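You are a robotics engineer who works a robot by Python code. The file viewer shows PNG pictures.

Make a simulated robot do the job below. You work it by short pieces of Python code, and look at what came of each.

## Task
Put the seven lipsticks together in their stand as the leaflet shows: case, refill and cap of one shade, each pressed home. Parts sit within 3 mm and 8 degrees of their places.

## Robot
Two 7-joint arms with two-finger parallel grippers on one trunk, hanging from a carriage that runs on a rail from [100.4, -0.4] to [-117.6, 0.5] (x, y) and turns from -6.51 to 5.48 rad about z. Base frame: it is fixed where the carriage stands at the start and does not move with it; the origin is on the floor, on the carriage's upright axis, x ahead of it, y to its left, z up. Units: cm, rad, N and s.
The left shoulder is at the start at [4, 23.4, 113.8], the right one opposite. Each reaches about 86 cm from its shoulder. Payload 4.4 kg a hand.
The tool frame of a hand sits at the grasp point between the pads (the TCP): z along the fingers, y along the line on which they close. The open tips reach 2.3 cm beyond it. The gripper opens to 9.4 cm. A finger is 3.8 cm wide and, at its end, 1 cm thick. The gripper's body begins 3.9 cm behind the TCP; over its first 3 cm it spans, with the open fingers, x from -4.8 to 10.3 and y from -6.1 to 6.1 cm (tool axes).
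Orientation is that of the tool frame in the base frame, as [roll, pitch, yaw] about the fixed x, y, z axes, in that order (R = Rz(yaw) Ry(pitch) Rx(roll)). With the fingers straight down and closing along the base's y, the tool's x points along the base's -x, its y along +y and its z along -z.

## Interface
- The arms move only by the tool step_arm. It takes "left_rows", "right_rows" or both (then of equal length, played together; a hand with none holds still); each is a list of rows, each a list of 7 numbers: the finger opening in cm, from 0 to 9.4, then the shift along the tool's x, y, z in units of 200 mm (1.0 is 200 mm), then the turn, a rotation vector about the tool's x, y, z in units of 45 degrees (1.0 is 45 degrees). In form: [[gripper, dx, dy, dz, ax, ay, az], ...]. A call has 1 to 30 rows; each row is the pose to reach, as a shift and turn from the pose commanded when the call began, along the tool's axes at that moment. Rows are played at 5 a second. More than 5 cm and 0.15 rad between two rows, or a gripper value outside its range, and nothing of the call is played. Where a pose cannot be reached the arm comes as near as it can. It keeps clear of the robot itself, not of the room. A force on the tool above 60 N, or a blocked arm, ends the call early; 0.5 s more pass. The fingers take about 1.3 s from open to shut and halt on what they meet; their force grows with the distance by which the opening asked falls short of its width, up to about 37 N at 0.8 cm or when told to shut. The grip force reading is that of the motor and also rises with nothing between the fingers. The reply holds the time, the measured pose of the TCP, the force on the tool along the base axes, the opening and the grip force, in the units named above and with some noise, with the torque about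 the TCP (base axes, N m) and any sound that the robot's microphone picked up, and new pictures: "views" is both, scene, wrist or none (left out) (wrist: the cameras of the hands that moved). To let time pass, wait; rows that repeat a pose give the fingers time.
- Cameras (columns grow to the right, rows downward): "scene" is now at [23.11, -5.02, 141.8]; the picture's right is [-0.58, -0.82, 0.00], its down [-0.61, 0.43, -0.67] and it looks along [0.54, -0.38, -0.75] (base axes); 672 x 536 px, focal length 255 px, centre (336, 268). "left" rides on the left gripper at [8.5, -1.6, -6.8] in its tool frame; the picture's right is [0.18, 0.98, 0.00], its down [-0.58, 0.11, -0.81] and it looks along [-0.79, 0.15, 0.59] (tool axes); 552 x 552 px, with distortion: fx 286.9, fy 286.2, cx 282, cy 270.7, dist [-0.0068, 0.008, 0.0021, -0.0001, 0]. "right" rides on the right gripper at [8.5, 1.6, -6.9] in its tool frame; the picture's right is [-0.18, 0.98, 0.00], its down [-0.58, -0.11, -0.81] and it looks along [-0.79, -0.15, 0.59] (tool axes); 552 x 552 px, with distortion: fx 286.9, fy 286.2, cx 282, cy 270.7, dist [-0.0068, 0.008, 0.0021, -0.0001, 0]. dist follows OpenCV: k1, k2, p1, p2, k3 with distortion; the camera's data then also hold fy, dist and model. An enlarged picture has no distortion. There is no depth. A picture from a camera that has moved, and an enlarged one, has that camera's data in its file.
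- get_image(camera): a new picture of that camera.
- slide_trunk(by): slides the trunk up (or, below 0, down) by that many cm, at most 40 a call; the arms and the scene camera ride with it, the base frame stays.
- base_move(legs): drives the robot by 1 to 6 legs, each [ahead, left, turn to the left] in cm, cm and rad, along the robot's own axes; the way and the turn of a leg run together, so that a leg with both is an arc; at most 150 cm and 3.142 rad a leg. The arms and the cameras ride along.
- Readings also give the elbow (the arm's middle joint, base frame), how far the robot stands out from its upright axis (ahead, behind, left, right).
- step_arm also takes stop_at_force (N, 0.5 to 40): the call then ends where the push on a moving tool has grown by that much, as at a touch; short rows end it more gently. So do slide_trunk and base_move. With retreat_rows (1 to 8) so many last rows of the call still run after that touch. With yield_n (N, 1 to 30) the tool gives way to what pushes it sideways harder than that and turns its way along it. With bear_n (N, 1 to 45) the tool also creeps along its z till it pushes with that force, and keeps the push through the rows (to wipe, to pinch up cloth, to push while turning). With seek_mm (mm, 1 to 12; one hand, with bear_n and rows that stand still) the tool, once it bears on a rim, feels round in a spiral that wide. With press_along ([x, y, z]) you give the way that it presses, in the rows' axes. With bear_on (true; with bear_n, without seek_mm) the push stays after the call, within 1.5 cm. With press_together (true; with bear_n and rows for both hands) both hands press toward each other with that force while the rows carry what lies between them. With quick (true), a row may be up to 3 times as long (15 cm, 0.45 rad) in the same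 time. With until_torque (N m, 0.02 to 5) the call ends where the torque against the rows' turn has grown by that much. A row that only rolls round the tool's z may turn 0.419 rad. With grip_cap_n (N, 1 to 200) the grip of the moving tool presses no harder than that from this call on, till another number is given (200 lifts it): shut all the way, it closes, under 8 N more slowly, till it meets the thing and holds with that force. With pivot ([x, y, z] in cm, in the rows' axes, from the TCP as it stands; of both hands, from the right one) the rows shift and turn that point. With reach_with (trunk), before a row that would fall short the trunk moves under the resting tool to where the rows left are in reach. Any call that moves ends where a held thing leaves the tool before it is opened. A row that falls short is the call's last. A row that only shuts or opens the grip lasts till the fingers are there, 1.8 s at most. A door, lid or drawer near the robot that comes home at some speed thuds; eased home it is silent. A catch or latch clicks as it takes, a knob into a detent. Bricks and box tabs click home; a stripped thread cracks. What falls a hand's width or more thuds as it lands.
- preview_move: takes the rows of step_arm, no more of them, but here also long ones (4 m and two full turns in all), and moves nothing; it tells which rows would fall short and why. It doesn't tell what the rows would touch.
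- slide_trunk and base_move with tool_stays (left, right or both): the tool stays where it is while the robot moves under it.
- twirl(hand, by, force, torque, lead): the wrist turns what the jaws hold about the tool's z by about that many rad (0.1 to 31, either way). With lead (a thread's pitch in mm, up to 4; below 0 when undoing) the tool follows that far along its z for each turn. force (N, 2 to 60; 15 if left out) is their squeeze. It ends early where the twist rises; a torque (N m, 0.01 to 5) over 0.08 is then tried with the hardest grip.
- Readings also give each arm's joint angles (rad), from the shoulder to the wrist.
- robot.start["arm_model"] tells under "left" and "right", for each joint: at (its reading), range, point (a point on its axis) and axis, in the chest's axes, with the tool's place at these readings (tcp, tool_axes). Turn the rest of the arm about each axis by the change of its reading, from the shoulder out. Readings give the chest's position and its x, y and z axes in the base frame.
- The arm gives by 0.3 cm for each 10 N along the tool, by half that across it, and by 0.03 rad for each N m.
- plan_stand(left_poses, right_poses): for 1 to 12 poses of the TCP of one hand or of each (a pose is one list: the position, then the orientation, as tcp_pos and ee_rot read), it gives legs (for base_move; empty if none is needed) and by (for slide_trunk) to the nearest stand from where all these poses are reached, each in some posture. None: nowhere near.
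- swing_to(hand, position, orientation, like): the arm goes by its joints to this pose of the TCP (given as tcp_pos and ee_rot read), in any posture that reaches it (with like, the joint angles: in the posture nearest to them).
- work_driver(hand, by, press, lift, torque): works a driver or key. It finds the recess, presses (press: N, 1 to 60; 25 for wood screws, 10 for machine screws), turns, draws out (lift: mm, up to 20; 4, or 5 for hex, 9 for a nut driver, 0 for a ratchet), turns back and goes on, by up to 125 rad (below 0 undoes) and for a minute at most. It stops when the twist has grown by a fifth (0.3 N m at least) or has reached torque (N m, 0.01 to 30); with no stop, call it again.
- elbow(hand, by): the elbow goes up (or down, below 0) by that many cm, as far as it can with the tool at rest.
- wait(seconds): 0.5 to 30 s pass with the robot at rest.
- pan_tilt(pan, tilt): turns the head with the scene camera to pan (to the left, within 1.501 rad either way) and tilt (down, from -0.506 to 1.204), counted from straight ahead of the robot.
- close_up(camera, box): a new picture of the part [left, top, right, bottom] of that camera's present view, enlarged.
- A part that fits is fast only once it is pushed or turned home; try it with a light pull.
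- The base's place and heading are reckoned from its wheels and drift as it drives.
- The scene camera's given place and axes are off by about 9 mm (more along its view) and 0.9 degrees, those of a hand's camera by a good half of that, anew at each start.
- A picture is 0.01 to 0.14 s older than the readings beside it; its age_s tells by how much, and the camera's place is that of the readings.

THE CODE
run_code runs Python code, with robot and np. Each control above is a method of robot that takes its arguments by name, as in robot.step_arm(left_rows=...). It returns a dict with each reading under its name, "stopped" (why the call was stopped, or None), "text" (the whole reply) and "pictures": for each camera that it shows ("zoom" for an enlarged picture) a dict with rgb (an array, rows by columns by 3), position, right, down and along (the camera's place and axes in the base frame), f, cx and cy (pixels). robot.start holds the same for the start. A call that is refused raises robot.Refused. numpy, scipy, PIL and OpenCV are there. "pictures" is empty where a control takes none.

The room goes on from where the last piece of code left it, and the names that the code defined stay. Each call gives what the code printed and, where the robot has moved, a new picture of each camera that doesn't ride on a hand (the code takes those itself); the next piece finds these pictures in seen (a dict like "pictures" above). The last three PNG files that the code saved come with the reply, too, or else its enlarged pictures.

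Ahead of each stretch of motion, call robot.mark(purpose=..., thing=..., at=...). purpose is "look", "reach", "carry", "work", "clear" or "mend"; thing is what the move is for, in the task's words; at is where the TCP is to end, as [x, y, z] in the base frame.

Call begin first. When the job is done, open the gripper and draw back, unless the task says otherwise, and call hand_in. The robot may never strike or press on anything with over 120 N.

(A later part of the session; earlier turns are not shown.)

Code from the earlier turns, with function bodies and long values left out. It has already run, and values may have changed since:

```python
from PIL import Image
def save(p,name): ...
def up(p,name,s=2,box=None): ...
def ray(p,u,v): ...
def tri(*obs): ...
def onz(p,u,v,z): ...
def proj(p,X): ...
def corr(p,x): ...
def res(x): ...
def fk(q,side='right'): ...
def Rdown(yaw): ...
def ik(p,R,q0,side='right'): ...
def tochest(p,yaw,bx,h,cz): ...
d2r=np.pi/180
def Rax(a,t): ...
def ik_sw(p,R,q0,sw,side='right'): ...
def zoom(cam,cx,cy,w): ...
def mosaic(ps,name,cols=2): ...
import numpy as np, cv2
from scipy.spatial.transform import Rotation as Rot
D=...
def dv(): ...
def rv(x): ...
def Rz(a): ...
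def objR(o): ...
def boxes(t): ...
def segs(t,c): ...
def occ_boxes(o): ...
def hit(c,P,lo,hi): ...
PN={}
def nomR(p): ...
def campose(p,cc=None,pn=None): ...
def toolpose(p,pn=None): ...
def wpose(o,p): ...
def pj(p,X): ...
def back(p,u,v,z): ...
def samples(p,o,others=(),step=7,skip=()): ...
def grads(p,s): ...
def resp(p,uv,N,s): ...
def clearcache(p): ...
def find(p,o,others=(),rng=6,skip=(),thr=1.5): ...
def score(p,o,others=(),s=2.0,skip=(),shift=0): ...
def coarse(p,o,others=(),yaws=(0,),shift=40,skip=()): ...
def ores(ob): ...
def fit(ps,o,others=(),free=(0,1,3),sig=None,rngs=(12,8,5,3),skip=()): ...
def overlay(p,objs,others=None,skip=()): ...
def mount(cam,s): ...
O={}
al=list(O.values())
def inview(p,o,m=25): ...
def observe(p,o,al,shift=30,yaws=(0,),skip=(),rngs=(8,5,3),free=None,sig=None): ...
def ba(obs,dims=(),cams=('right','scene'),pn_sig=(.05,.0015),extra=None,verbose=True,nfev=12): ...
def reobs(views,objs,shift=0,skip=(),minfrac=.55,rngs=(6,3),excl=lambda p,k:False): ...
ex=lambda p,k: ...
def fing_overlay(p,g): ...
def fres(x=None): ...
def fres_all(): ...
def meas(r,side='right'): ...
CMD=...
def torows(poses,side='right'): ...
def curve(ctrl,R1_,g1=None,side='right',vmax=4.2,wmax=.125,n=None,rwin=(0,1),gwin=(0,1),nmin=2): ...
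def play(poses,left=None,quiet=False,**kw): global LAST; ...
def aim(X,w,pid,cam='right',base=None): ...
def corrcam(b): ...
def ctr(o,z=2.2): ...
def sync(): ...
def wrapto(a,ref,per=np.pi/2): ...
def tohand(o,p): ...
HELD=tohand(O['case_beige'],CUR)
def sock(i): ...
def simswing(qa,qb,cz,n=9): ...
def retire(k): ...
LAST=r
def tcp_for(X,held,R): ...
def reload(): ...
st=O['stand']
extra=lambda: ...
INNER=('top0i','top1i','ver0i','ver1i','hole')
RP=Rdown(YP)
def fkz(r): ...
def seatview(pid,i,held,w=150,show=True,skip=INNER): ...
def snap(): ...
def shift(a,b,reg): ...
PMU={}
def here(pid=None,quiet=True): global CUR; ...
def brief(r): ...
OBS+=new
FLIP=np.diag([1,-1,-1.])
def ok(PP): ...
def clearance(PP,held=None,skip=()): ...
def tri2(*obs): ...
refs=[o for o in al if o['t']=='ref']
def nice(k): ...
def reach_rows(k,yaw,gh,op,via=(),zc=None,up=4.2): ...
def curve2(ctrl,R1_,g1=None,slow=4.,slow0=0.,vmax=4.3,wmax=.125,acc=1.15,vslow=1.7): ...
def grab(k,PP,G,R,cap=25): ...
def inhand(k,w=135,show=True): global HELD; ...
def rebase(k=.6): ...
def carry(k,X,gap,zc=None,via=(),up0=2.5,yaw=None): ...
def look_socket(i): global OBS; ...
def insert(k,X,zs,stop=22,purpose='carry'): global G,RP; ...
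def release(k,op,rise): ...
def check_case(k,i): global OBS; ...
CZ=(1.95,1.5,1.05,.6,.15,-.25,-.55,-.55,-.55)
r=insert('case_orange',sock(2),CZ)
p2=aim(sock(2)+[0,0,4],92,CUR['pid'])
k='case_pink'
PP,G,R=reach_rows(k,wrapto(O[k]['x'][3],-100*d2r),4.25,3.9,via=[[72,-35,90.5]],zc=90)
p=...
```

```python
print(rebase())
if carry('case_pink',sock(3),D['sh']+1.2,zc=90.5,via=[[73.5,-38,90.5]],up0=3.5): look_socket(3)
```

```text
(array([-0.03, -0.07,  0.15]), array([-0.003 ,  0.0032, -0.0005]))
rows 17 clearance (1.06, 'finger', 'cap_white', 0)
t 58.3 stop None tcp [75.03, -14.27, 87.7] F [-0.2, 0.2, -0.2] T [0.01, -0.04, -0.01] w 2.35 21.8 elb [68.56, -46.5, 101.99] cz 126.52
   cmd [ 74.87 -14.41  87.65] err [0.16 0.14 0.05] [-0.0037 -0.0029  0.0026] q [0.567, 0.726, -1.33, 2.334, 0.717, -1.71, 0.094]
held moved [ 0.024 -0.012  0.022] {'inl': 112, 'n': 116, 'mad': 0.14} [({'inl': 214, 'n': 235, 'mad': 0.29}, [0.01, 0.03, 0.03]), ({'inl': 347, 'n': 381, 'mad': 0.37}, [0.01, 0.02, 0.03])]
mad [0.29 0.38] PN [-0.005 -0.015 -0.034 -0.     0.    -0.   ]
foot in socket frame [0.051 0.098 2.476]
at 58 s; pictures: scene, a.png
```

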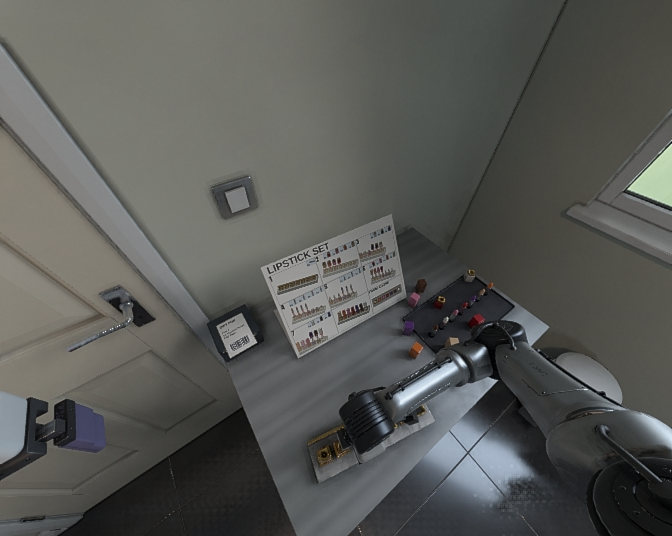

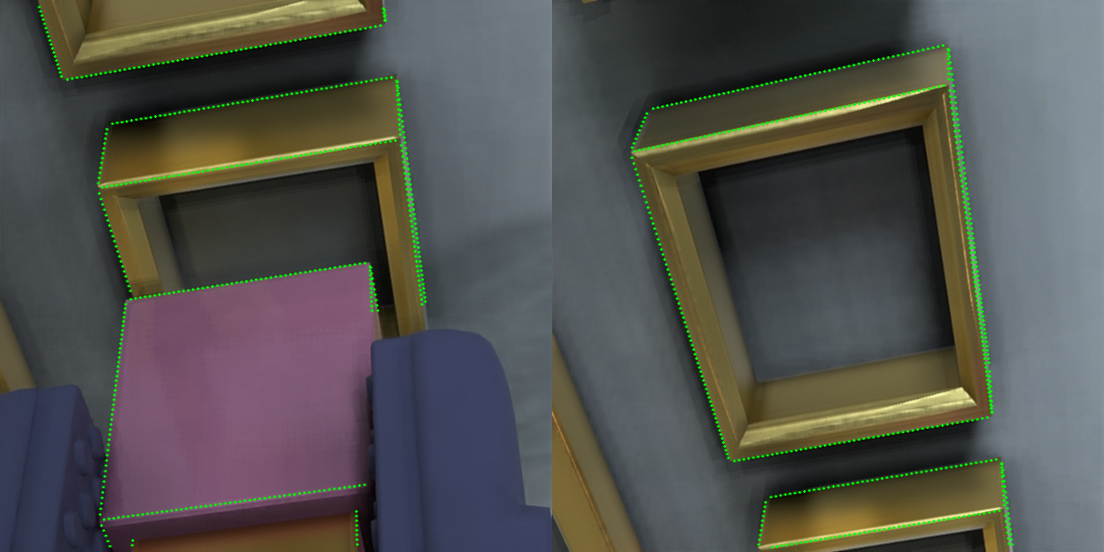

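```python
def check_case(k,i,show=True):
    global OBS
    pid=here(); o=O[k]; o['x'][:]=np.r_[sock(i),st['x'][3],0,0]; o['lev']='marble'; al.append(o)
    V=[aim(sock(i)+[0,0,2.2],135,pid)]+([aim(sock(i+1)+[0,0,.8],140,pid)] if i<7 else [])
    new=reobs(V[:1],[o],shift=24,rngs=(6,4,3),minfrac=.4,skip=INNER)+reobs(V,[st],shift=24,rngs=(6,4,3),minfrac=.4)
    OBS+=new; m=ba(OBS,extra=extra,verbose=False,nfev=5); off=objR(st).T@(o['x'][:3]-sock(i)); print(k,np.round(m[-len(new):],2),'in socket frame',off.round(3),(o['x'][3]-st['x'][3]).round(4))
    Image.fromarray(overlay(V[0],al)).save('b.png'); return abs(off).max()<.2
r=insert('case_pink',sock(3),CZ)
if r and r['stopped'] is None and 8<r['right_mean force'][2]<21:
    release('case_pink',3.8,(.7,2.0,3.1,3.5))
    if check_case('case_pink',3):
        print(rebase())
        k='case_red'; PP,G,R=reach_rows(k,wrapto(O[k]['x'][3],-100*d2r),4.25,3.9,via=[[80,-30,91]],zc=90.5)
        if grab(k,PP,G,R): p=inhand(k)
```

```text
t 60.3 stop None tcp [74.89, -14.5, 85.23] F [-1.54, 0.58, 20.15] T [-0.06, 0.08, 0.01] w 2.35 21.9 elb [67.8, -46.44, 101.35] cz 126.54
   cmd [ 74.89 -14.39  84.7 ] err [-0.   -0.11  0.53] [ 0.0039  0.0038 -0.0054] q [0.534, 0.731, -1.346, 2.278, 0.681, -1.644, 0.07]
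t 62.2 stop None tcp [74.81, -14.47, 88.65] F [-1.2, 0.7, 0.1] T [0.06, 0.03, 0.02] w 3.75 0.0 elb [68.76, -46.89, 101.96] cz 126.52
   cmd [ 74.89 -14.39  88.75] err [-0.08 -0.08 -0.1 ] [ 0.0035  0.0019 -0.0054] q [0.571, 0.737, -1.311, 2.358, 0.744, -1.721, 0.103]
case_pink [0.34 0.36 0.36] in socket frame [-0.011  0.009  0.   ] 0.003
(array([-0.08, -0.13, -0.12]), array([ 0.0036,  0.0013, -0.0045]))
rows 18 clearance (1.34, 'finger', 'ref_pink', 15)
t 67.5 stop None tcp [89.03, -60.66, 83.77] F [-0.3, -0.1, -0.6] T [0.01, 0.01, -0.01] w 2.35 21.6 elb [61.11, -58.76, 116.82] cz 126.89
   cmd [ 89.11 -60.67  83.81] err [-0.08  0.01 -0.04] [0.0032 0.0025 0.0028] q [0.675, 1.283, -1.204, 1.337, 1.45, -1.031, -2.049]
expected [ 0.04  0.   -4.26] held [ 0.012 -0.007 -4.29   0.     0.     0.   ] {'inl': 105, 'n': 118, 'mad': 0.26} tcp-cmd [0.   0.03 0.01]
at 68 s; pictures: scene, b.png, a.png
```

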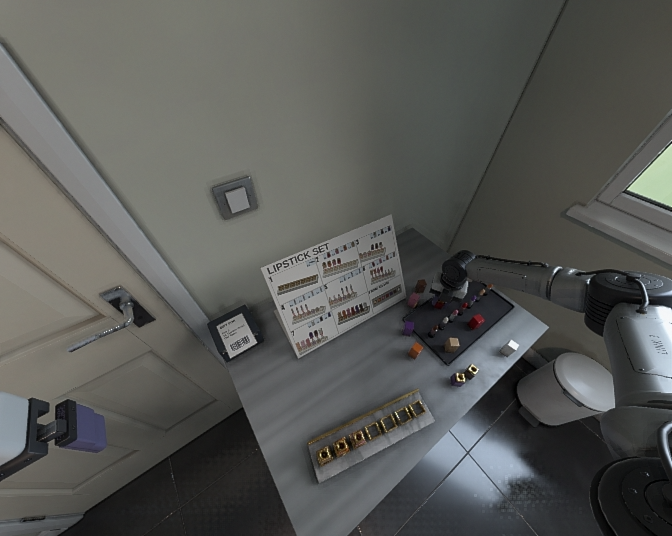

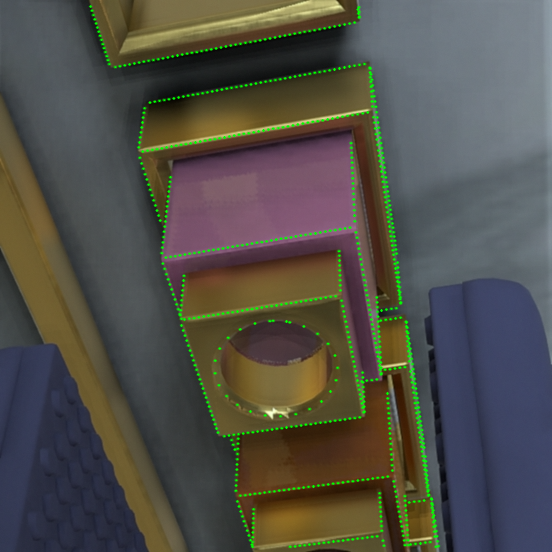

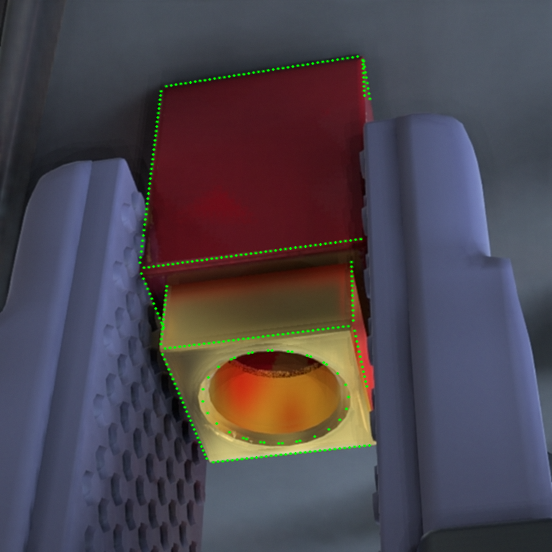

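```python
def rebase(k=.4,kr=.3):
    tp,tR=toolpose(CUR); e=tp-CMD['right'][0]; w=Rot.from_matrix(tR@CMD['right'][1].T).as_rotvec()
    CMD['right'][0]=CMD['right'][0]+k*e; CMD['right'][1]=rv(w*kr)@CMD['right'][1]; return e.round(2),w.round(4)
def insert(k,X,zs,stop=22,purpose='carry',gain=.85,yaw=None):
    global G,RP
    print('rebase',rebase(gain,.25))
    RP=Rdown(st['x'][3]-np.pi/2 if yaw is None else yaw); G=X-RP@FLIP@HELD['x'][:3]
    PP=[(G+[0,0,z],RP,0.) for z in zs]
    if not ok(PP): return None
    robot.mark(purpose=purpose,thing=nice(k),at=G.round(2).tolist())
    return play(PP,stop_at_force=stop)
print(rebase())
if carry('case_red',sock(4),D['sh']+1.2,zc=91.3,via=[[83,-42,91.3]],up0=4): look_socket(4)
```

```text
(array([0.  , 0.03, 0.01]), array([0.0035, 0.0017, 0.002 ]))
rows 17 clearance (1.2, 'load', 'stand', 16)
t 71.4 stop None tcp [73.99, -18.36, 87.39] F [1.0, 0.3, -0.5] T [0.03, 0.01, 0.0] w 2.35 22.2 elb [66.34, -50.07, 104.55] cz 126.85
   cmd [ 74.   -18.41  87.56] err [-0.01  0.05 -0.17] [-0.0023 -0.0011 -0.0013] q [0.545, 0.864, -1.33, 2.372, 0.719, -1.621, 0.052]
held moved [-0.003 -0.002 -0.004] {'inl': 114, 'n': 118, 'mad': 0.33} [({'inl': 199, 'n': 227, 'mad': 0.31}, [0.02, 0.02, -0.0]), ({'inl': 341, 'n': 388, 'mad': 0.37}, [0.02, 0.01, -0.01])]
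mad [0.41 0.38] PN [-0.001 -0.01  -0.006 -0.     0.     0.001]
foot in socket frame [0.019 0.019 2.24 ]
at 71 s; pictures: scene, a.png
```

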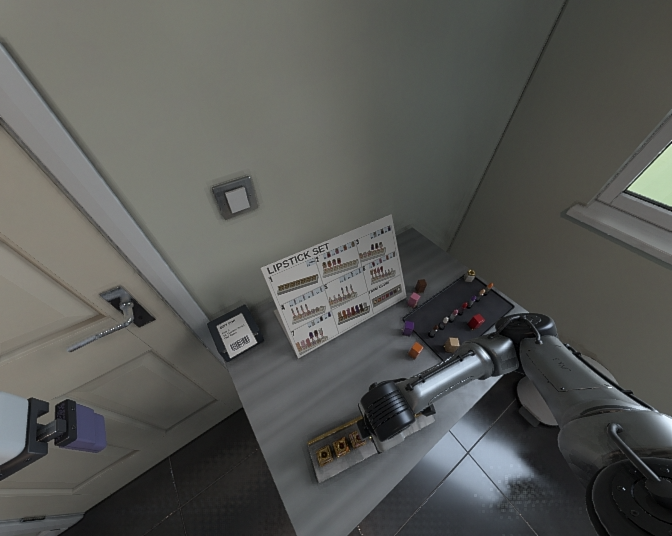

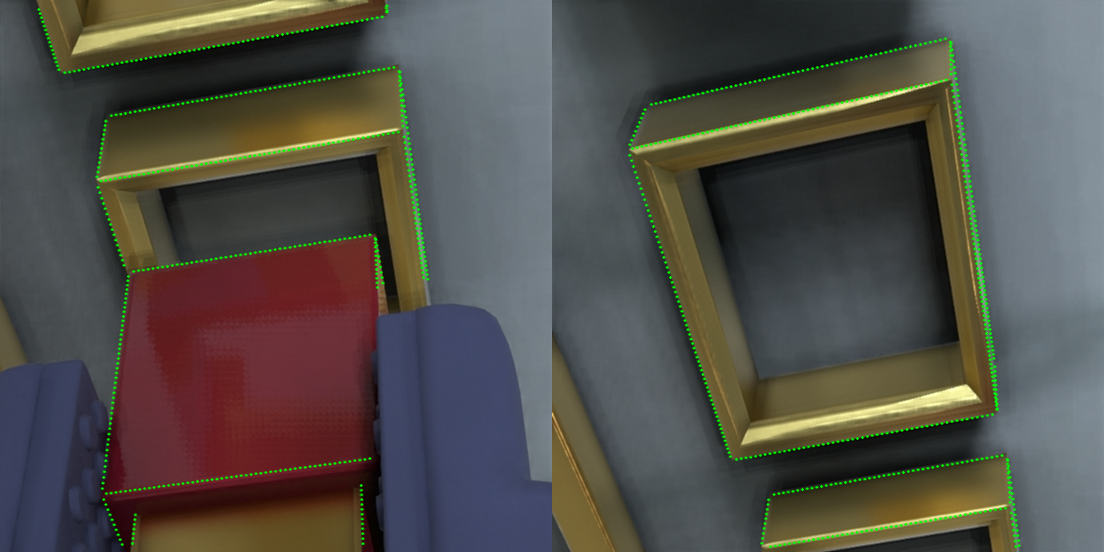

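```python
r=insert('case_red',sock(4),(1.85,1.4,.95,.5,.05,-.35,-.65,-.65,-.65),stop=26)
I1=snap()
if r and r['stopped'] is None:
    robot.mark(purpose='work',thing='red case',at=(G+[0,0,.25]).round(2).tolist())
    r=play([(G+[0,0,z],RP,0.) for z in(-.15,.27,.27,.27,.27)])
    I2=snap(); print('socket',shift(I1,I2,(45,150,470,275)),'case',shift(I1,I2,(85,470,400,535)))
    mosaic([I1,I2],'a.png')
```

```text
rebase (array([ 0.02,  0.02, -0.14]), array([-0.0027, -0.0003, -0.0011]))
t 73.3 stop None tcp [74.1, -18.46, 85.27] F [-2.54, -0.34, 17.04] T [0.02, 0.0, -0.01] w 2.35 21.4 elb [65.73, -50.12, 103.77] cz 126.87
   cmd [ 74.   -18.41  84.53] err [ 0.1  -0.05  0.74] [-0.0008  0.0008 -0.0011] q [0.517, 0.857, -1.347, 2.32, 0.677, -1.569, 0.031]
t 74.4 stop None tcp [73.99, -18.43, 85.61] F [-0.02, 0.02, -0.12] T [0.03, -0.04, -0.02] w 2.35 21.8 elb [66.05, -49.93, 104.02] cz 126.85
   cmd [ 74.   -18.41  85.45] err [-0.01 -0.02  0.16] [-0.0023 -0.0011 -0.0011] q [0.52, 0.857, -1.344, 2.33, 0.684, -1.583, 0.035]
socket (np.float64(-3.7), np.float64(-32.0)) case (np.float64(-0.1), np.float64(0.1))
at 74 s; pictures: scene, a.png
```

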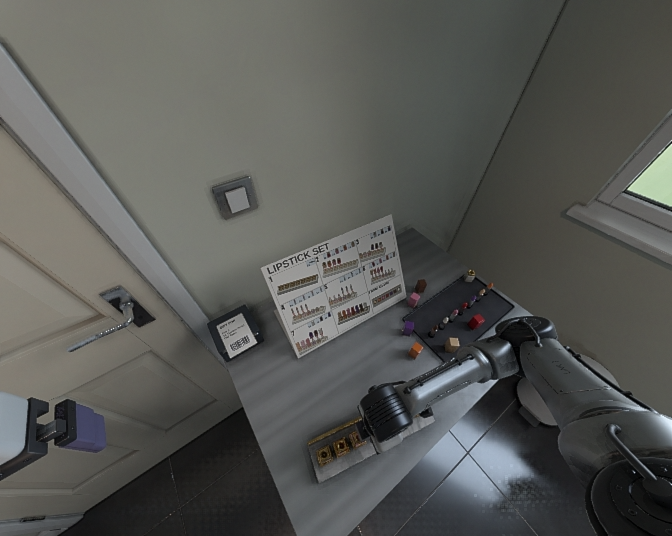

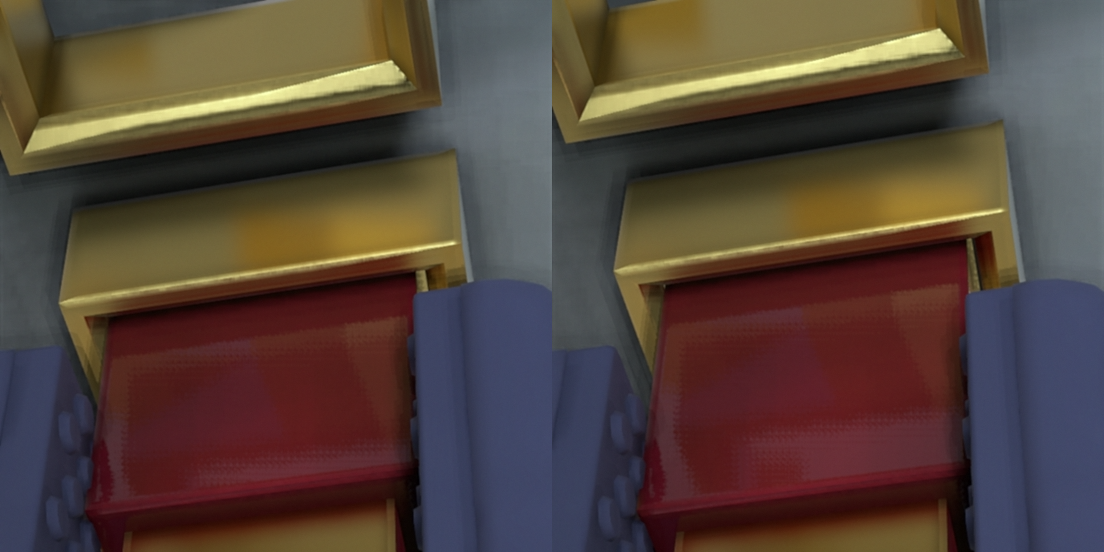

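```python
robot.mark(purpose='work',thing='red case',at=G.round(2).tolist())
r=play([(G+[0,0,z],RP,0.) for z in(-.2,-.5,-.5)])
release('case_red',3.8,(.7,2.0,3.1,3.5))
def reach_rows(k,yaw,gh,op,via=(),zc=None,up=4.2,dx=0.):
    o=O[k]; R=Rdown(yaw); G=o['x'][:3]+[0,0,gh]+R[:,0]*dx; zc=G[2]+up+1.5 if zc is None else zc
    return curve2(list(via)+[[G[0],G[1],zc],G+[0,0,up],G],R,op,slow=up+.5),G,R
if check_case('case_red',4):
    print(rebase())
    k='case_purple'; PP,G,R=reach_rows(k,wrapto(O[k]['x'][3],-110*d2r),4.25,3.7,zc=89,dx=-.45)
    c=clearance(PP,skip=(k,)); print(c)
    if c[0]>.6 and grab(k,PP,G,R): p=inhand(k)
```

```text
t 75.1 stop None tcp [73.98, -18.49, 85.32] F [-0.4, -0.7, 10.9] T [0.0, 0.0, -0.02] w 2.35 21.7 elb [66.15, -49.82, 104.3] cz 126.93
   cmd [ 74.   -18.41  84.68] err [-0.02 -0.08  0.64] [-0.0001 -0.0006 -0.0001] q [0.532, 0.859, -1.368, 2.318, 0.681, -1.56, 0.04]
t 77.0 stop None tcp [74.06, -18.47, 88.93] F [0.6, 0.3, 0.4] T [0.03, 0.01, -0.01] w 3.86 0.0 elb [67.04, -50.51, 105.0] cz 126.9
   cmd [ 74.   -18.41  88.68] err [ 0.06 -0.06  0.25] [-0.0013 -0.0013 -0.0011] q [0.574, 0.871, -1.33, 2.405, 0.749, -1.641, 0.073]
case_red [0.31 0.46 0.25] in socket frame [0.062 0.047 0.   ] -0.0008
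(array([ 0.03, -0.06,  0.22]), array([-0.0013, -0.0017, -0.001 ]))
(0.86, 'tip', 'case_brown', 11)
rows 13 clearance (0.86, 'tip', 'case_brown', 11)
t 81.4 stop None tcp [70.15, -44.87, 83.31] F [0.2, 0.1, -0.7] T [0.01, 0.01, 0.0] w 2.34 21.6 elb [54.1, -61.26, 122.97] cz 126.9
   cmd [ 70.1  -44.96  83.38] err [ 0.05  0.09 -0.07] [-0.0041  0.003   0.005 ] q [0.307, 1.532, -1.288, 2.145, 0.857, -0.833, 0.068]
expected [ 0.496  0.    -4.167] held [ 0.487  0.006 -4.138  0.     0.     0.   ] {'inl': 106, 'n': 106, 'mad': 0.36} tcp-cmd [ 0.08  0.02 -0.09]
at 81 s; pictures: scene, b.png, a.png
```

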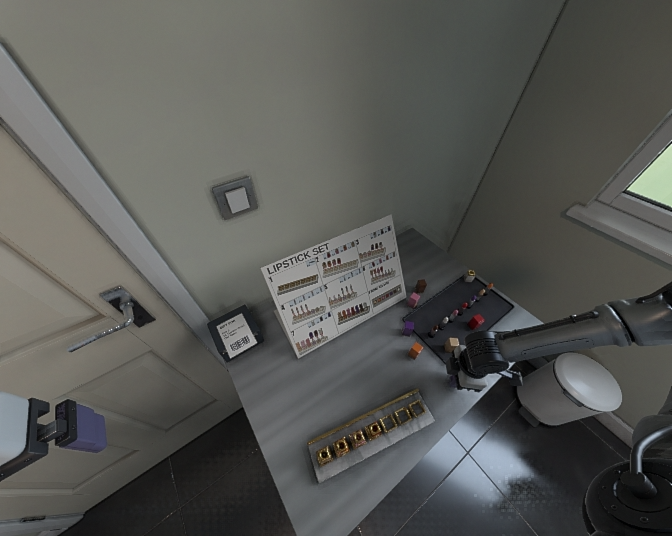

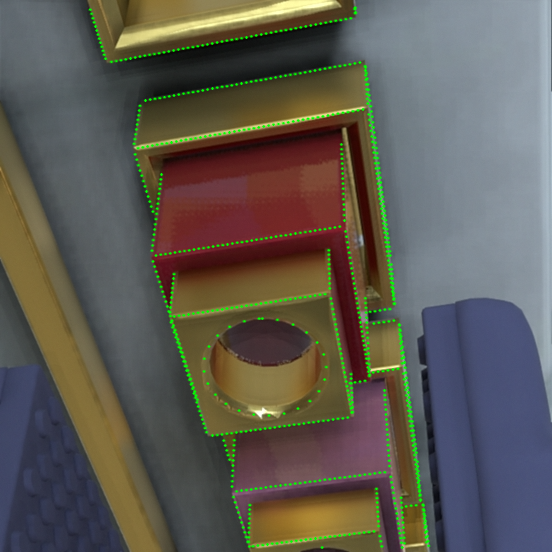

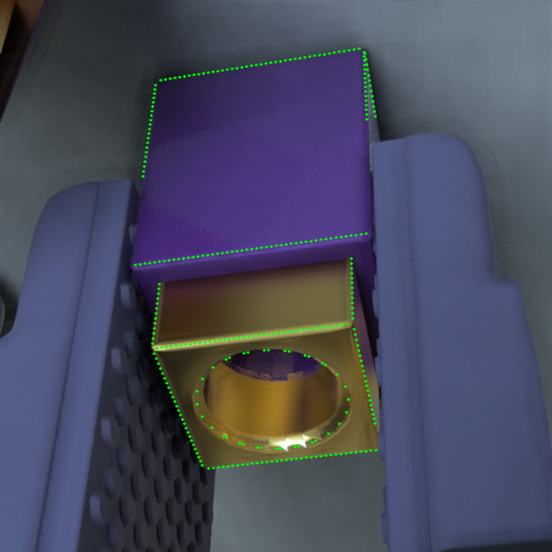

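```python
def look_socket(i):
    global OBS
    pid=here(); p=aim(ctr(HELD),135,pid); x0=HELD['x'].copy()
    s_=fit([p],HELD,(),(0,1,2),(1,1,.03),(5,3),INNER)
    V=[aim(sock(i)+[0,0,1.],110,pid)]+([aim(sock(i+1)+[0,0,.8],135,pid)] if i<7 else [])
    for v in V: v['held']=[dict(HELD,x=HELD['x'].copy())]
    new=reobs(V,[st],shift=40,rngs=(6,4,3),minfrac=.6); print('held moved',(HELD['x']-x0)[:3].round(3),s_,[(b['st'],(b['x']-st['x'])[:3].round(2).tolist()) for b in new])
    OBS+=new; m=ba(OBS,extra=extra,verbose=False,nfev=5); dp=PN[pid]-PMU[pid]; print('mad',np.round(m[-len(new):],2),'PN',dp.round(3))
    foot=objR(st).T@(wpose(HELD,CUR)[0]-sock(i)); print('foot in socket frame',foot.round(3))
    Image.fromarray(overlay(V[0],al+[HELD])).save('a.png')
    return len(new)==len(V) and max(m[-len(new):])<.7 and abs(dp[:3]).max()<.17 and abs(foot[:2]).max()<.35 and s_['inl']>.8*s_['n']
def place_case(k,i,**kw):
    print(rebase())
    if not(carry(k,sock(i),D['sh']+1.2,**kw) and look_socket(i)): return False
    r=insert(k,sock(i),CZ,stop=24)
    if not(r and r['stopped'] is None and 8<r['right_mean force'][2]<23): return False
    release(k,3.8,(.7,2.0,3.1,3.5)); return check_case(k,i)
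good=place_case('case_purple',5,zc=89,up0=3); print(good)
```

```text
(array([ 0.08,  0.02, -0.09]), array([-0.0041,  0.0023,  0.0044]))
rows 12 clearance (0.94, 'tip', 'case_red', 11)
t 84.3 stop None tcp [73.07, -22.15, 87.38] F [-0.3, 0.3, -0.8] T [0.03, -0.02, 0.0] w 2.35 21.3 elb [63.73, -53.13, 107.02] cz 126.92
   cmd [ 73.18 -22.05  87.41] err [-0.11 -0.1  -0.03] [-0.0027 -0.0031  0.0008] q [0.497, 0.984, -1.299, 2.403, 0.714, -1.545, -0.003]
held moved [ 0.011 -0.007  0.005] {'inl': 123, 'n': 126, 'mad': 0.45} [({'inl': 196, 'n': 229, 'mad': 0.24}, [-0.05, -0.05, -0.03]), ({'inl': 352, 'n': 395, 'mad': 0.33}, [-0.04, -0.05, -0.04])]
mad [0.18 0.38] PN [ 0.042  0.047  0.022  0.    -0.    -0.   ]
foot in socket frame [ 0.032 -0.071  2.436]
rebase (array([ 0.01, -0.06,  0.04]), array([-0.0027, -0.0026, -0.0005]))
t 86.2 stop None tcp [73.15, -22.03, 85.05] F [-1.11, -1.02, 14.21] T [-0.13, 0.12, 0.02] w 2.35 21.1 elb [63.61, -52.79, 106.0] cz 126.92
   cmd [ 73.18 -22.04  84.47] err [-0.03  0.01  0.58] [-0.0051 -0.0046  0.0007] q [0.468, 0.965, -1.318, 2.344, 0.667, -1.499, -0.021]
t 88.1 stop None tcp [73.25, -22.09, 88.49] F [0.3, -0.6, -0.2] T [0.02, -0.01, 0.01] w 3.74 0.0 elb [63.92, -53.18, 107.32] cz 126.9
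   cmd [ 73.18 -22.04  88.52] err [ 0.07 -0.05 -0.03] [ 0.002   0.0043 -0.0003] q [0.508, 0.99, -1.281, 2.426, 0.744, -1.564, -0.002]
case_purple [0.25 0.4  0.2 ] in socket frame [0.006 0.057 0.   ] -0.0032
True
at 88 s; pictures: scene, a.png, b.png
```

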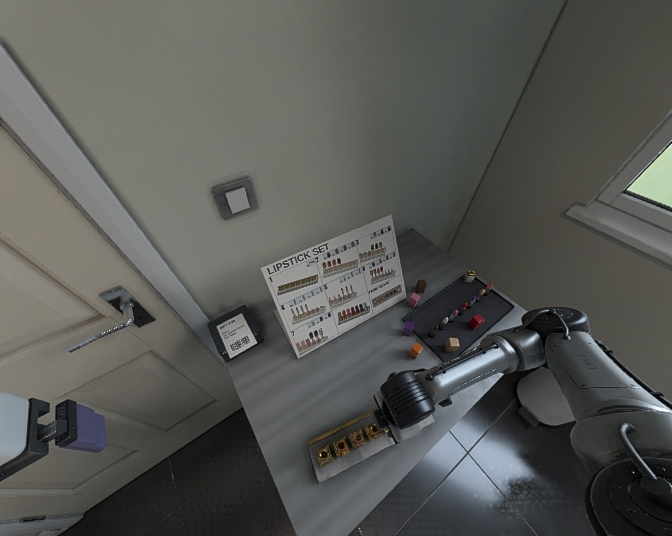

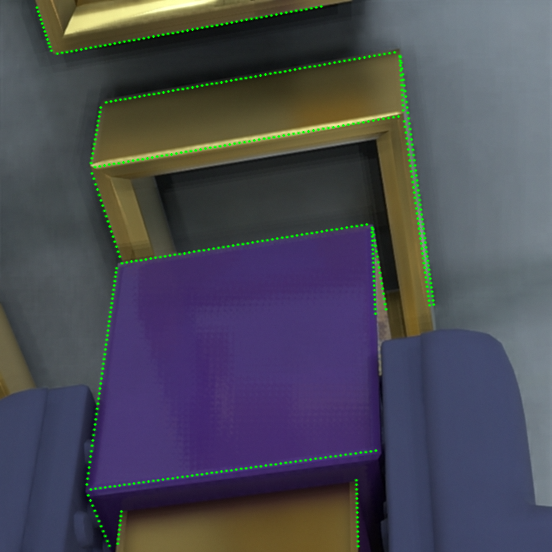

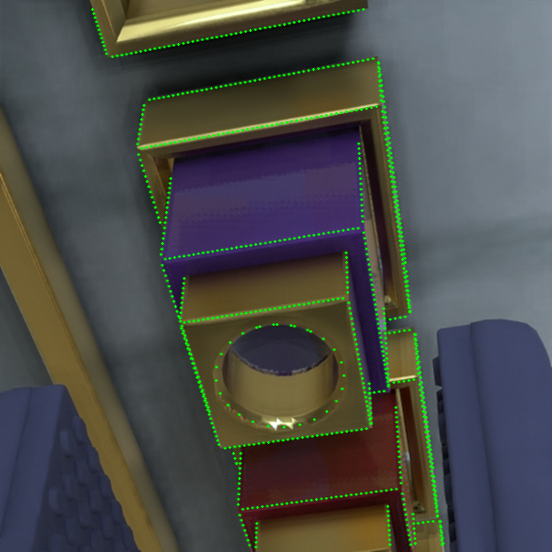

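```python
print(rebase())
k='case_brown'; PP,G,R=reach_rows(k,wrapto(O[k]['x'][3],-100*d2r),4.25,3.8,zc=88.5,up=3.5)
c=clearance(PP,skip=(k,))
if c[0]>.6 and grab(k,PP,G,R):
    p=inhand(k,show=False)
    if 2.25<LAST['right_width']<2.45 and abs(HELD['x'][0])<.4: print(place_case(k,6,zc=88.3,up0=2.8))
```

```text
(array([ 0.04, -0.04, -0.01]), array([ 0.0008,  0.0039, -0.0011]))
rows 13 clearance (1.54, 'tip', 'case_purple', 1)
t 92.7 stop None tcp [68.98, -49.9, 83.18] F [-0.1, 0.3, 0.8] T [0.0, 0.03, 0.02] w 2.35 21.8 elb [53.1, -61.04, 125.9] cz 126.95
   cmd [ 69.02 -50.05  83.39] err [-0.04  0.15 -0.21] [ 0.0014 -0.0024 -0.0007] q [0.314, 1.613, -1.34, 2.059, 0.956, -0.684, -0.963]
expected [ 0.113  0.    -4.082] held [ 3.300e-02  3.000e-03 -4.139e+00  0.000e+00  0.000e+00  0.000e+00] {'inl': 113, 'n': 117, 'mad': 0.37} tcp-cmd [-0.02  0.11 -0.17]
(array([-0.02,  0.11, -0.17]), array([ 0.0009, -0.0025, -0.0007]))
rows 12 clearance (1.2, 'load', 'stand', 11)
t 95.4 stop None tcp [72.1, -26.68, 87.48] F [-0.4, -0.5, 0.6] T [0.02, -0.02, 0.01] w 2.35 21.7 elb [61.48, -56.86, 111.32] cz 126.72
   cmd [ 72.15 -26.6   87.42] err [-0.05 -0.08  0.06] [-0.     -0.0047  0.0008] q [0.49, 1.147, -1.316, 2.426, 0.726, -1.408, -0.061]
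held moved [-0.    -0.006  0.005] {'inl': 106, 'n': 117, 'mad': 0.5} [({'inl': 199, 'n': 230, 'mad': 0.29}, [-0.01, 0.01, -0.01]), ({'inl': 370, 'n': 387, 'mad': 0.36}, [-0.01, 0.02, -0.02])]
mad [0.33 0.39] PN [ 0.031 -0.014  0.014 -0.     0.     0.   ]
foot in socket frame [ 0.043 -0.011  2.491]
rebase (array([ 0.02, -0.02,  0.1 ]), array([ 0.0002, -0.0048,  0.0009]))
t 97.4 stop None tcp [72.07, -26.59, 85.09] F [-1.53, 0.08, 18.27] T [-0.04, 0.09, 0.0] w 2.35 21.3 elb [61.11, -55.89, 110.02] cz 126.82
   cmd [ 72.15 -26.6   84.48] err [-0.08  0.01  0.61] [-0.     -0.0047  0.0029] q [0.457, 1.119, -1.335, 2.365, 0.681, -1.368, -0.075]
t 99.4 stop None tcp [72.06, -26.66, 88.5] F [-0.2, -0.3, 0.5] T [-0.03, -0.01, 0.01] w 3.88 0.1 elb [61.38, -56.97, 111.65] cz 126.77
   cmd [ 72.15 -26.6   88.53] err [-0.09 -0.06 -0.03] [-0.     -0.0047  0.0029] q [0.496, 1.157, -1.3, 2.449, 0.745, -1.426, -0.061]
case_brown [0.61 0.63 0.69] in socket frame [-0.004  0.086  0.   ] 0.0119
True
at 99 s; pictures: scene, a.png, b.png
```

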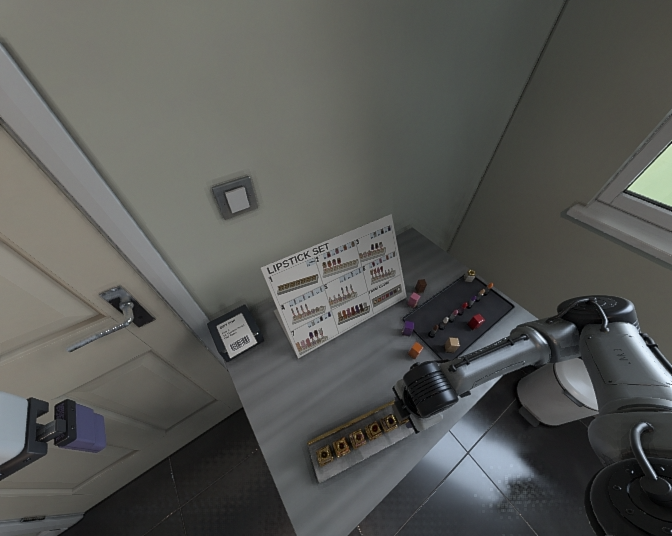

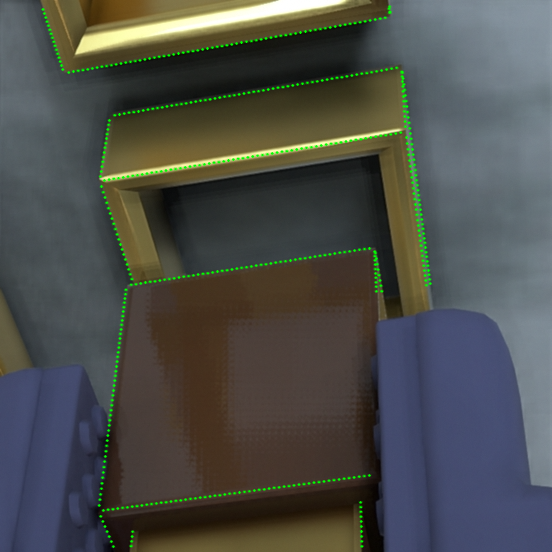

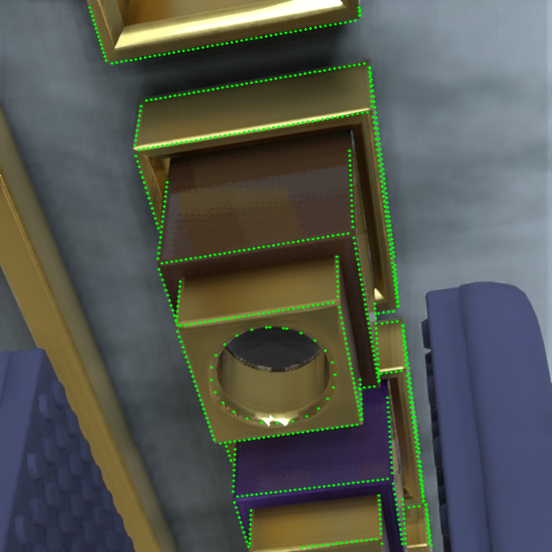

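```python
print(rebase())
k='case_white'; o=O[k]; R=Rdown(wrapto(o['x'][3],-110*d2r)); GW=o['x'][:3]+[0,0,4.25]
PP=curve2([[80,-31,91.5],[89,-52,92.8],GW+[0,0,9]],R,3.9,slow=1.0)
c=clearance(PP+[(GW,R,3.9)],skip=(k,)); print(c)
if c[0]>.6 and ok(PP):
    robot.mark(purpose='reach',thing='white case',at=GW.round(2).tolist())
    r=play(PP); pid=here()
    V=[aim(ctr(o),92,pid)]+[aim(ctr(O[n]),92,pid) for n in('cap_brown','cap_pink')]
    new=reobs(V,[o,O['cap_brown'],O['cap_pink']],shift=30,rngs=(6,4,3),minfrac=.5); print([(b['o']['name'],b['st'],(b['x']-b['o']['x'])[:3].round(2).tolist()) for b in new])
    OBS+=new; m=ba(OBS,extra=extra,verbose=False,nfev=5); tp,tR=toolpose(CUR); print(np.round(m[-len(new):],2),'case in tool frame',tR.T@(o['x'][:3]-tp), o['x'][:3]-tp)
    RW=[aim(ctr(O[n],3),92,pid) for n in('ref_beige','ref_purple','ref_red')]
    mosaic([overlay(V[0],al),CUR],'a.png')
```

```text
(array([-0.  , -0.1 , -0.01]), array([ 0.0003, -0.003 ,  0.0034]))
(1.58, 'tip', 'case_brown', 0)
t 103.4 stop None tcp [90.24, -78.57, 92.78] F [0.2, 0.4, 0.6] T [-0.02, -0.03, -0.03] w 3.88 0.0 elb [67.7, -56.31, 117.07] cz 126.82
   cmd [ 90.44 -78.72  92.82] err [-0.2   0.15 -0.04] [ 0.0039  0.004  -0.0011] q [0.927, 1.126, -1.007, 0.508, 1.47, -1.332, -1.492]
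[('case_white', {'inl': 331, 'n': 358, 'mad': 0.38}, [0.02, -0.05, -0.04]), ('cap_brown', {'inl': 105, 'n': 117, 'mad': 0.3}, [-0.06, -0.14, 0.03]), ('cap_pink', {'inl': 137, 'n': 137, 'mad': 0.25}, [0.01, -0.02, -0.05])]
[0.37 0.46 0.47] case in tool frame [-0.01910521 -0.33174445 13.28819077] [  0.22157054  -0.15511256 -13.28959292]
at 103 s; pictures: scene, a.png
```

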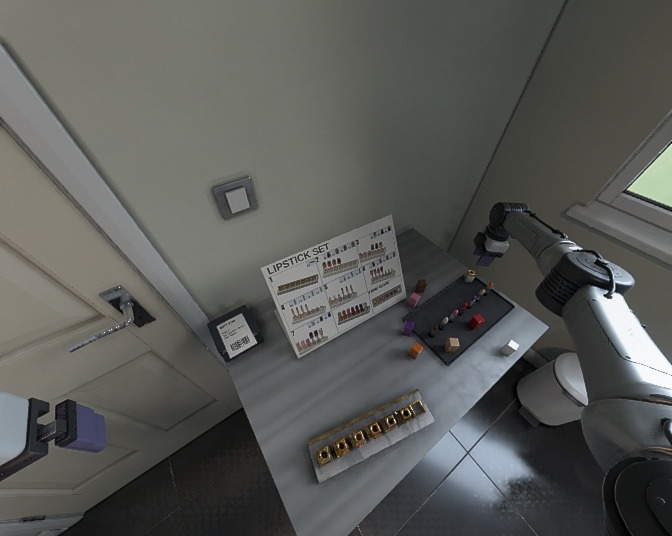

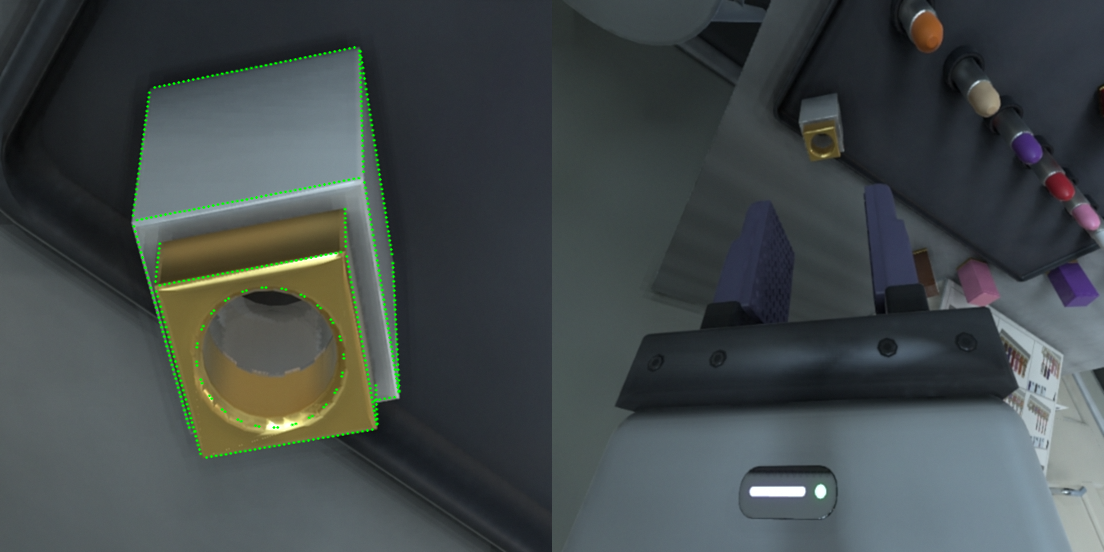

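```python
RW.append(aim(ctr(O['ref_orange'],3),100,pid))
print(rebase(.9))
robot.mark(purpose='reach',thing='white case',at=GW.round(2).tolist())
r=robot.slide_trunk(by=-8.0); LAST=r; brief(r); CMD['right'][0]=CMD['right'][0]+[0,0,-8.]
G=o['x'][:3]+[0,0,4.25]; p0=CMD['right'][0]
PP=[(G+[0,0,.4],R,3.6),(G,R,3.4)]
if grab(k,PP,G,R): p=inhand(k)
```

```text
(array([-0.21,  0.14,  0.04]), array([ 0.0045,  0.0024, -0.0011]))
t 104.9 stop None tcp [90.4, -78.68, 84.92] F [-0.7, -0.3, -0.2] T [0.01, 0.03, -0.03] w 3.88 0.2 elb [67.95, -56.43, 109.25] cz 118.73
rows 2 clearance (2.39, 'body', 'ref_orange', 1)
t 106.5 stop None tcp [90.58, -78.83, 83.75] F [0.0, -0.8, -0.2] T [-0.01, 0.03, -0.03] w 2.37 21.5 elb [69.05, -55.7, 108.7] cz 118.72
   cmd [ 90.45 -78.74  83.82] err [ 0.13 -0.09 -0.07] [ 0.001   0.004  -0.0011] q [0.96, 1.087, -1.056, 0.424, 1.492, -1.312, -1.534]
expected [ 0.017  0.    -4.208] held [ 0.046  0.005 -4.209  0.     0.     0.   ] {'inl': 108, 'n': 118, 'mad': 0.4} tcp-cmd [ 0.09 -0.05 -0.04]
at 107 s; pictures: scene, a.png
```

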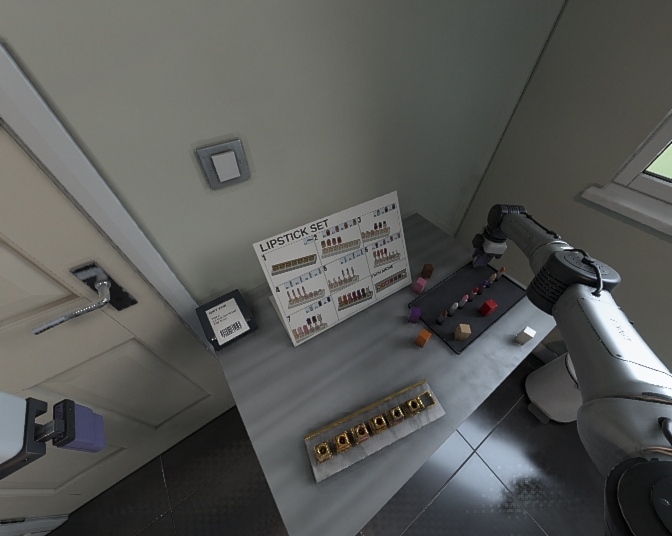

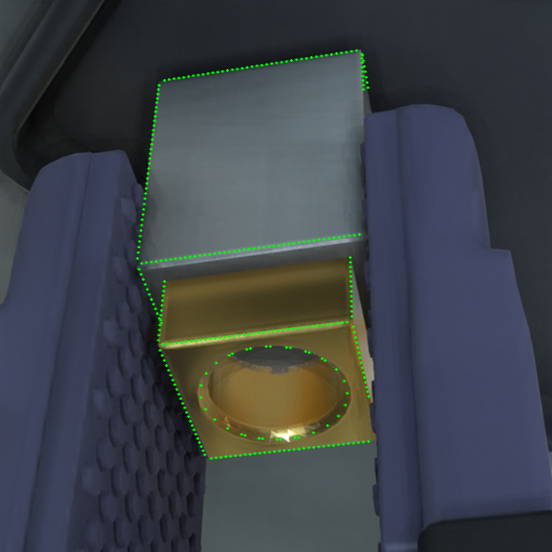

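```python
print(rebase())
RP=Rdown(st['x'][3]-np.pi/2); G=sock(7)-RP@FLIP@HELD['x'][:3]
robot.mark(purpose='carry',thing='white case',at=G.round(2).tolist())
r=robot.slide_trunk(by=12.0); LAST=r; brief(r); CMD['right'][0]=CMD['right'][0]+[0,0,12.]
A=G+[0,0,D['sh']+1.2]
PP=curve2([[88,-52,94],[80,-34,91.5],A+[0,0,3],A],RP,0.,slow=1.5)
c=clearance(PP,HELD); print(c)
if c[0]>.5 and ok(PP):
    r=play(PP); good=look_socket(7); print(good)
```

```text
(array([ 0.09, -0.05, -0.04]), array([0.0012, 0.0036, 0.0005]))
t 108.7 stop None tcp [90.53, -78.7, 95.6] F [0.1, 0.1, 0.2] T [-0.02, -0.01, 0.0] w 2.37 21.4 elb [69.39, -55.65, 120.58] cz 130.79
(1.2, 'load', 'stand', 17)
t 112.6 stop None tcp [71.15, -30.72, 87.11] F [0.5, 0.2, -0.4] T [0.0, 0.01, 0.01] w 2.37 21.5 elb [58.66, -57.82, 116.6] cz 131.03
   cmd [ 71.23 -30.69  87.49] err [-0.08 -0.03 -0.38] [ 0.0008 -0.0008 -0.0011] q [0.379, 1.222, -1.306, 2.313, 0.672, -1.229, -0.15]
held moved [ 0.013 -0.008  0.003] {'inl': 112, 'n': 118, 'mad': 0.36} [({'inl': 123, 'n': 160, 'mad': 0.38}, [-0.0, 0.01, -0.01])]
mad [0.38] PN [ 0.019 -0.013  0.006  0.    -0.     0.   ]
foot in socket frame [ 0.015 -0.085  2.137]
True
at 113 s; pictures: scene, a.png
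```

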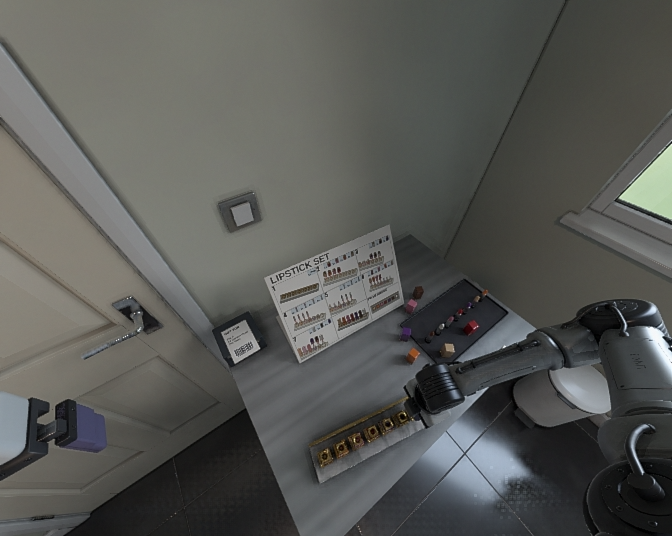

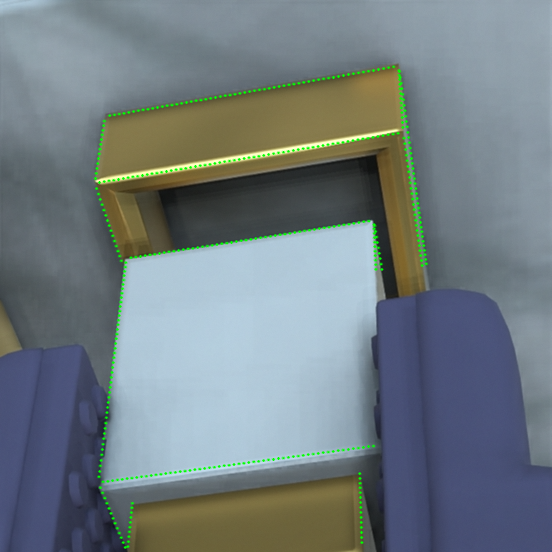

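```python
r=insert('case_white',sock(7),(1.75,1.3,.85,.4,-.05,-.4,-.55,-.55,-.55),stop=24)
if r and r['stopped'] is None and 8<r['right_mean force'][2]<23:
    release('case_white',3.8,(.7,2.0,3.1,3.5)); print(check_case('case_white',7))
mosaic([overlay(p,refs) for p in RW],'a.png')
```

```text
rebase (array([ 0.  , -0.08, -0.25]), array([ 0.0014, -0.0005, -0.0027]))
t 114.6 stop None tcp [71.26, -30.46, 85.09] F [-0.99, -1.33, 14.65] T [-0.04, 0.1, 0.01] w 2.37 20.9 elb [58.75, -56.85, 115.25] cz 130.88
   cmd [ 71.24 -30.68  84.55] err [0.02 0.22 0.54] [ 0.0013  0.0013 -0.0011] q [0.358, 1.185, -1.316, 2.255, 0.641, -1.203, -0.155]
t 116.7 stop None tcp [71.26, -30.68, 88.52] F [-0.2, 0.4, -0.3] T [0.01, 0.02, 0.03] w 3.72 0.0 elb [58.48, -58.17, 117.29] cz 130.85
   cmd [ 71.24 -30.68  88.6 ] err [ 0.02 -0.   -0.08] [-0.0011 -0.0004 -0.0011] q [0.387, 1.236, -1.288, 2.349, 0.691, -1.258, -0.145]
case_white [0.3  0.62] in socket frame [0.032 0.099 0.   ] 0.0065
True
at 117 s; pictures: scene, b.png, a.png
```

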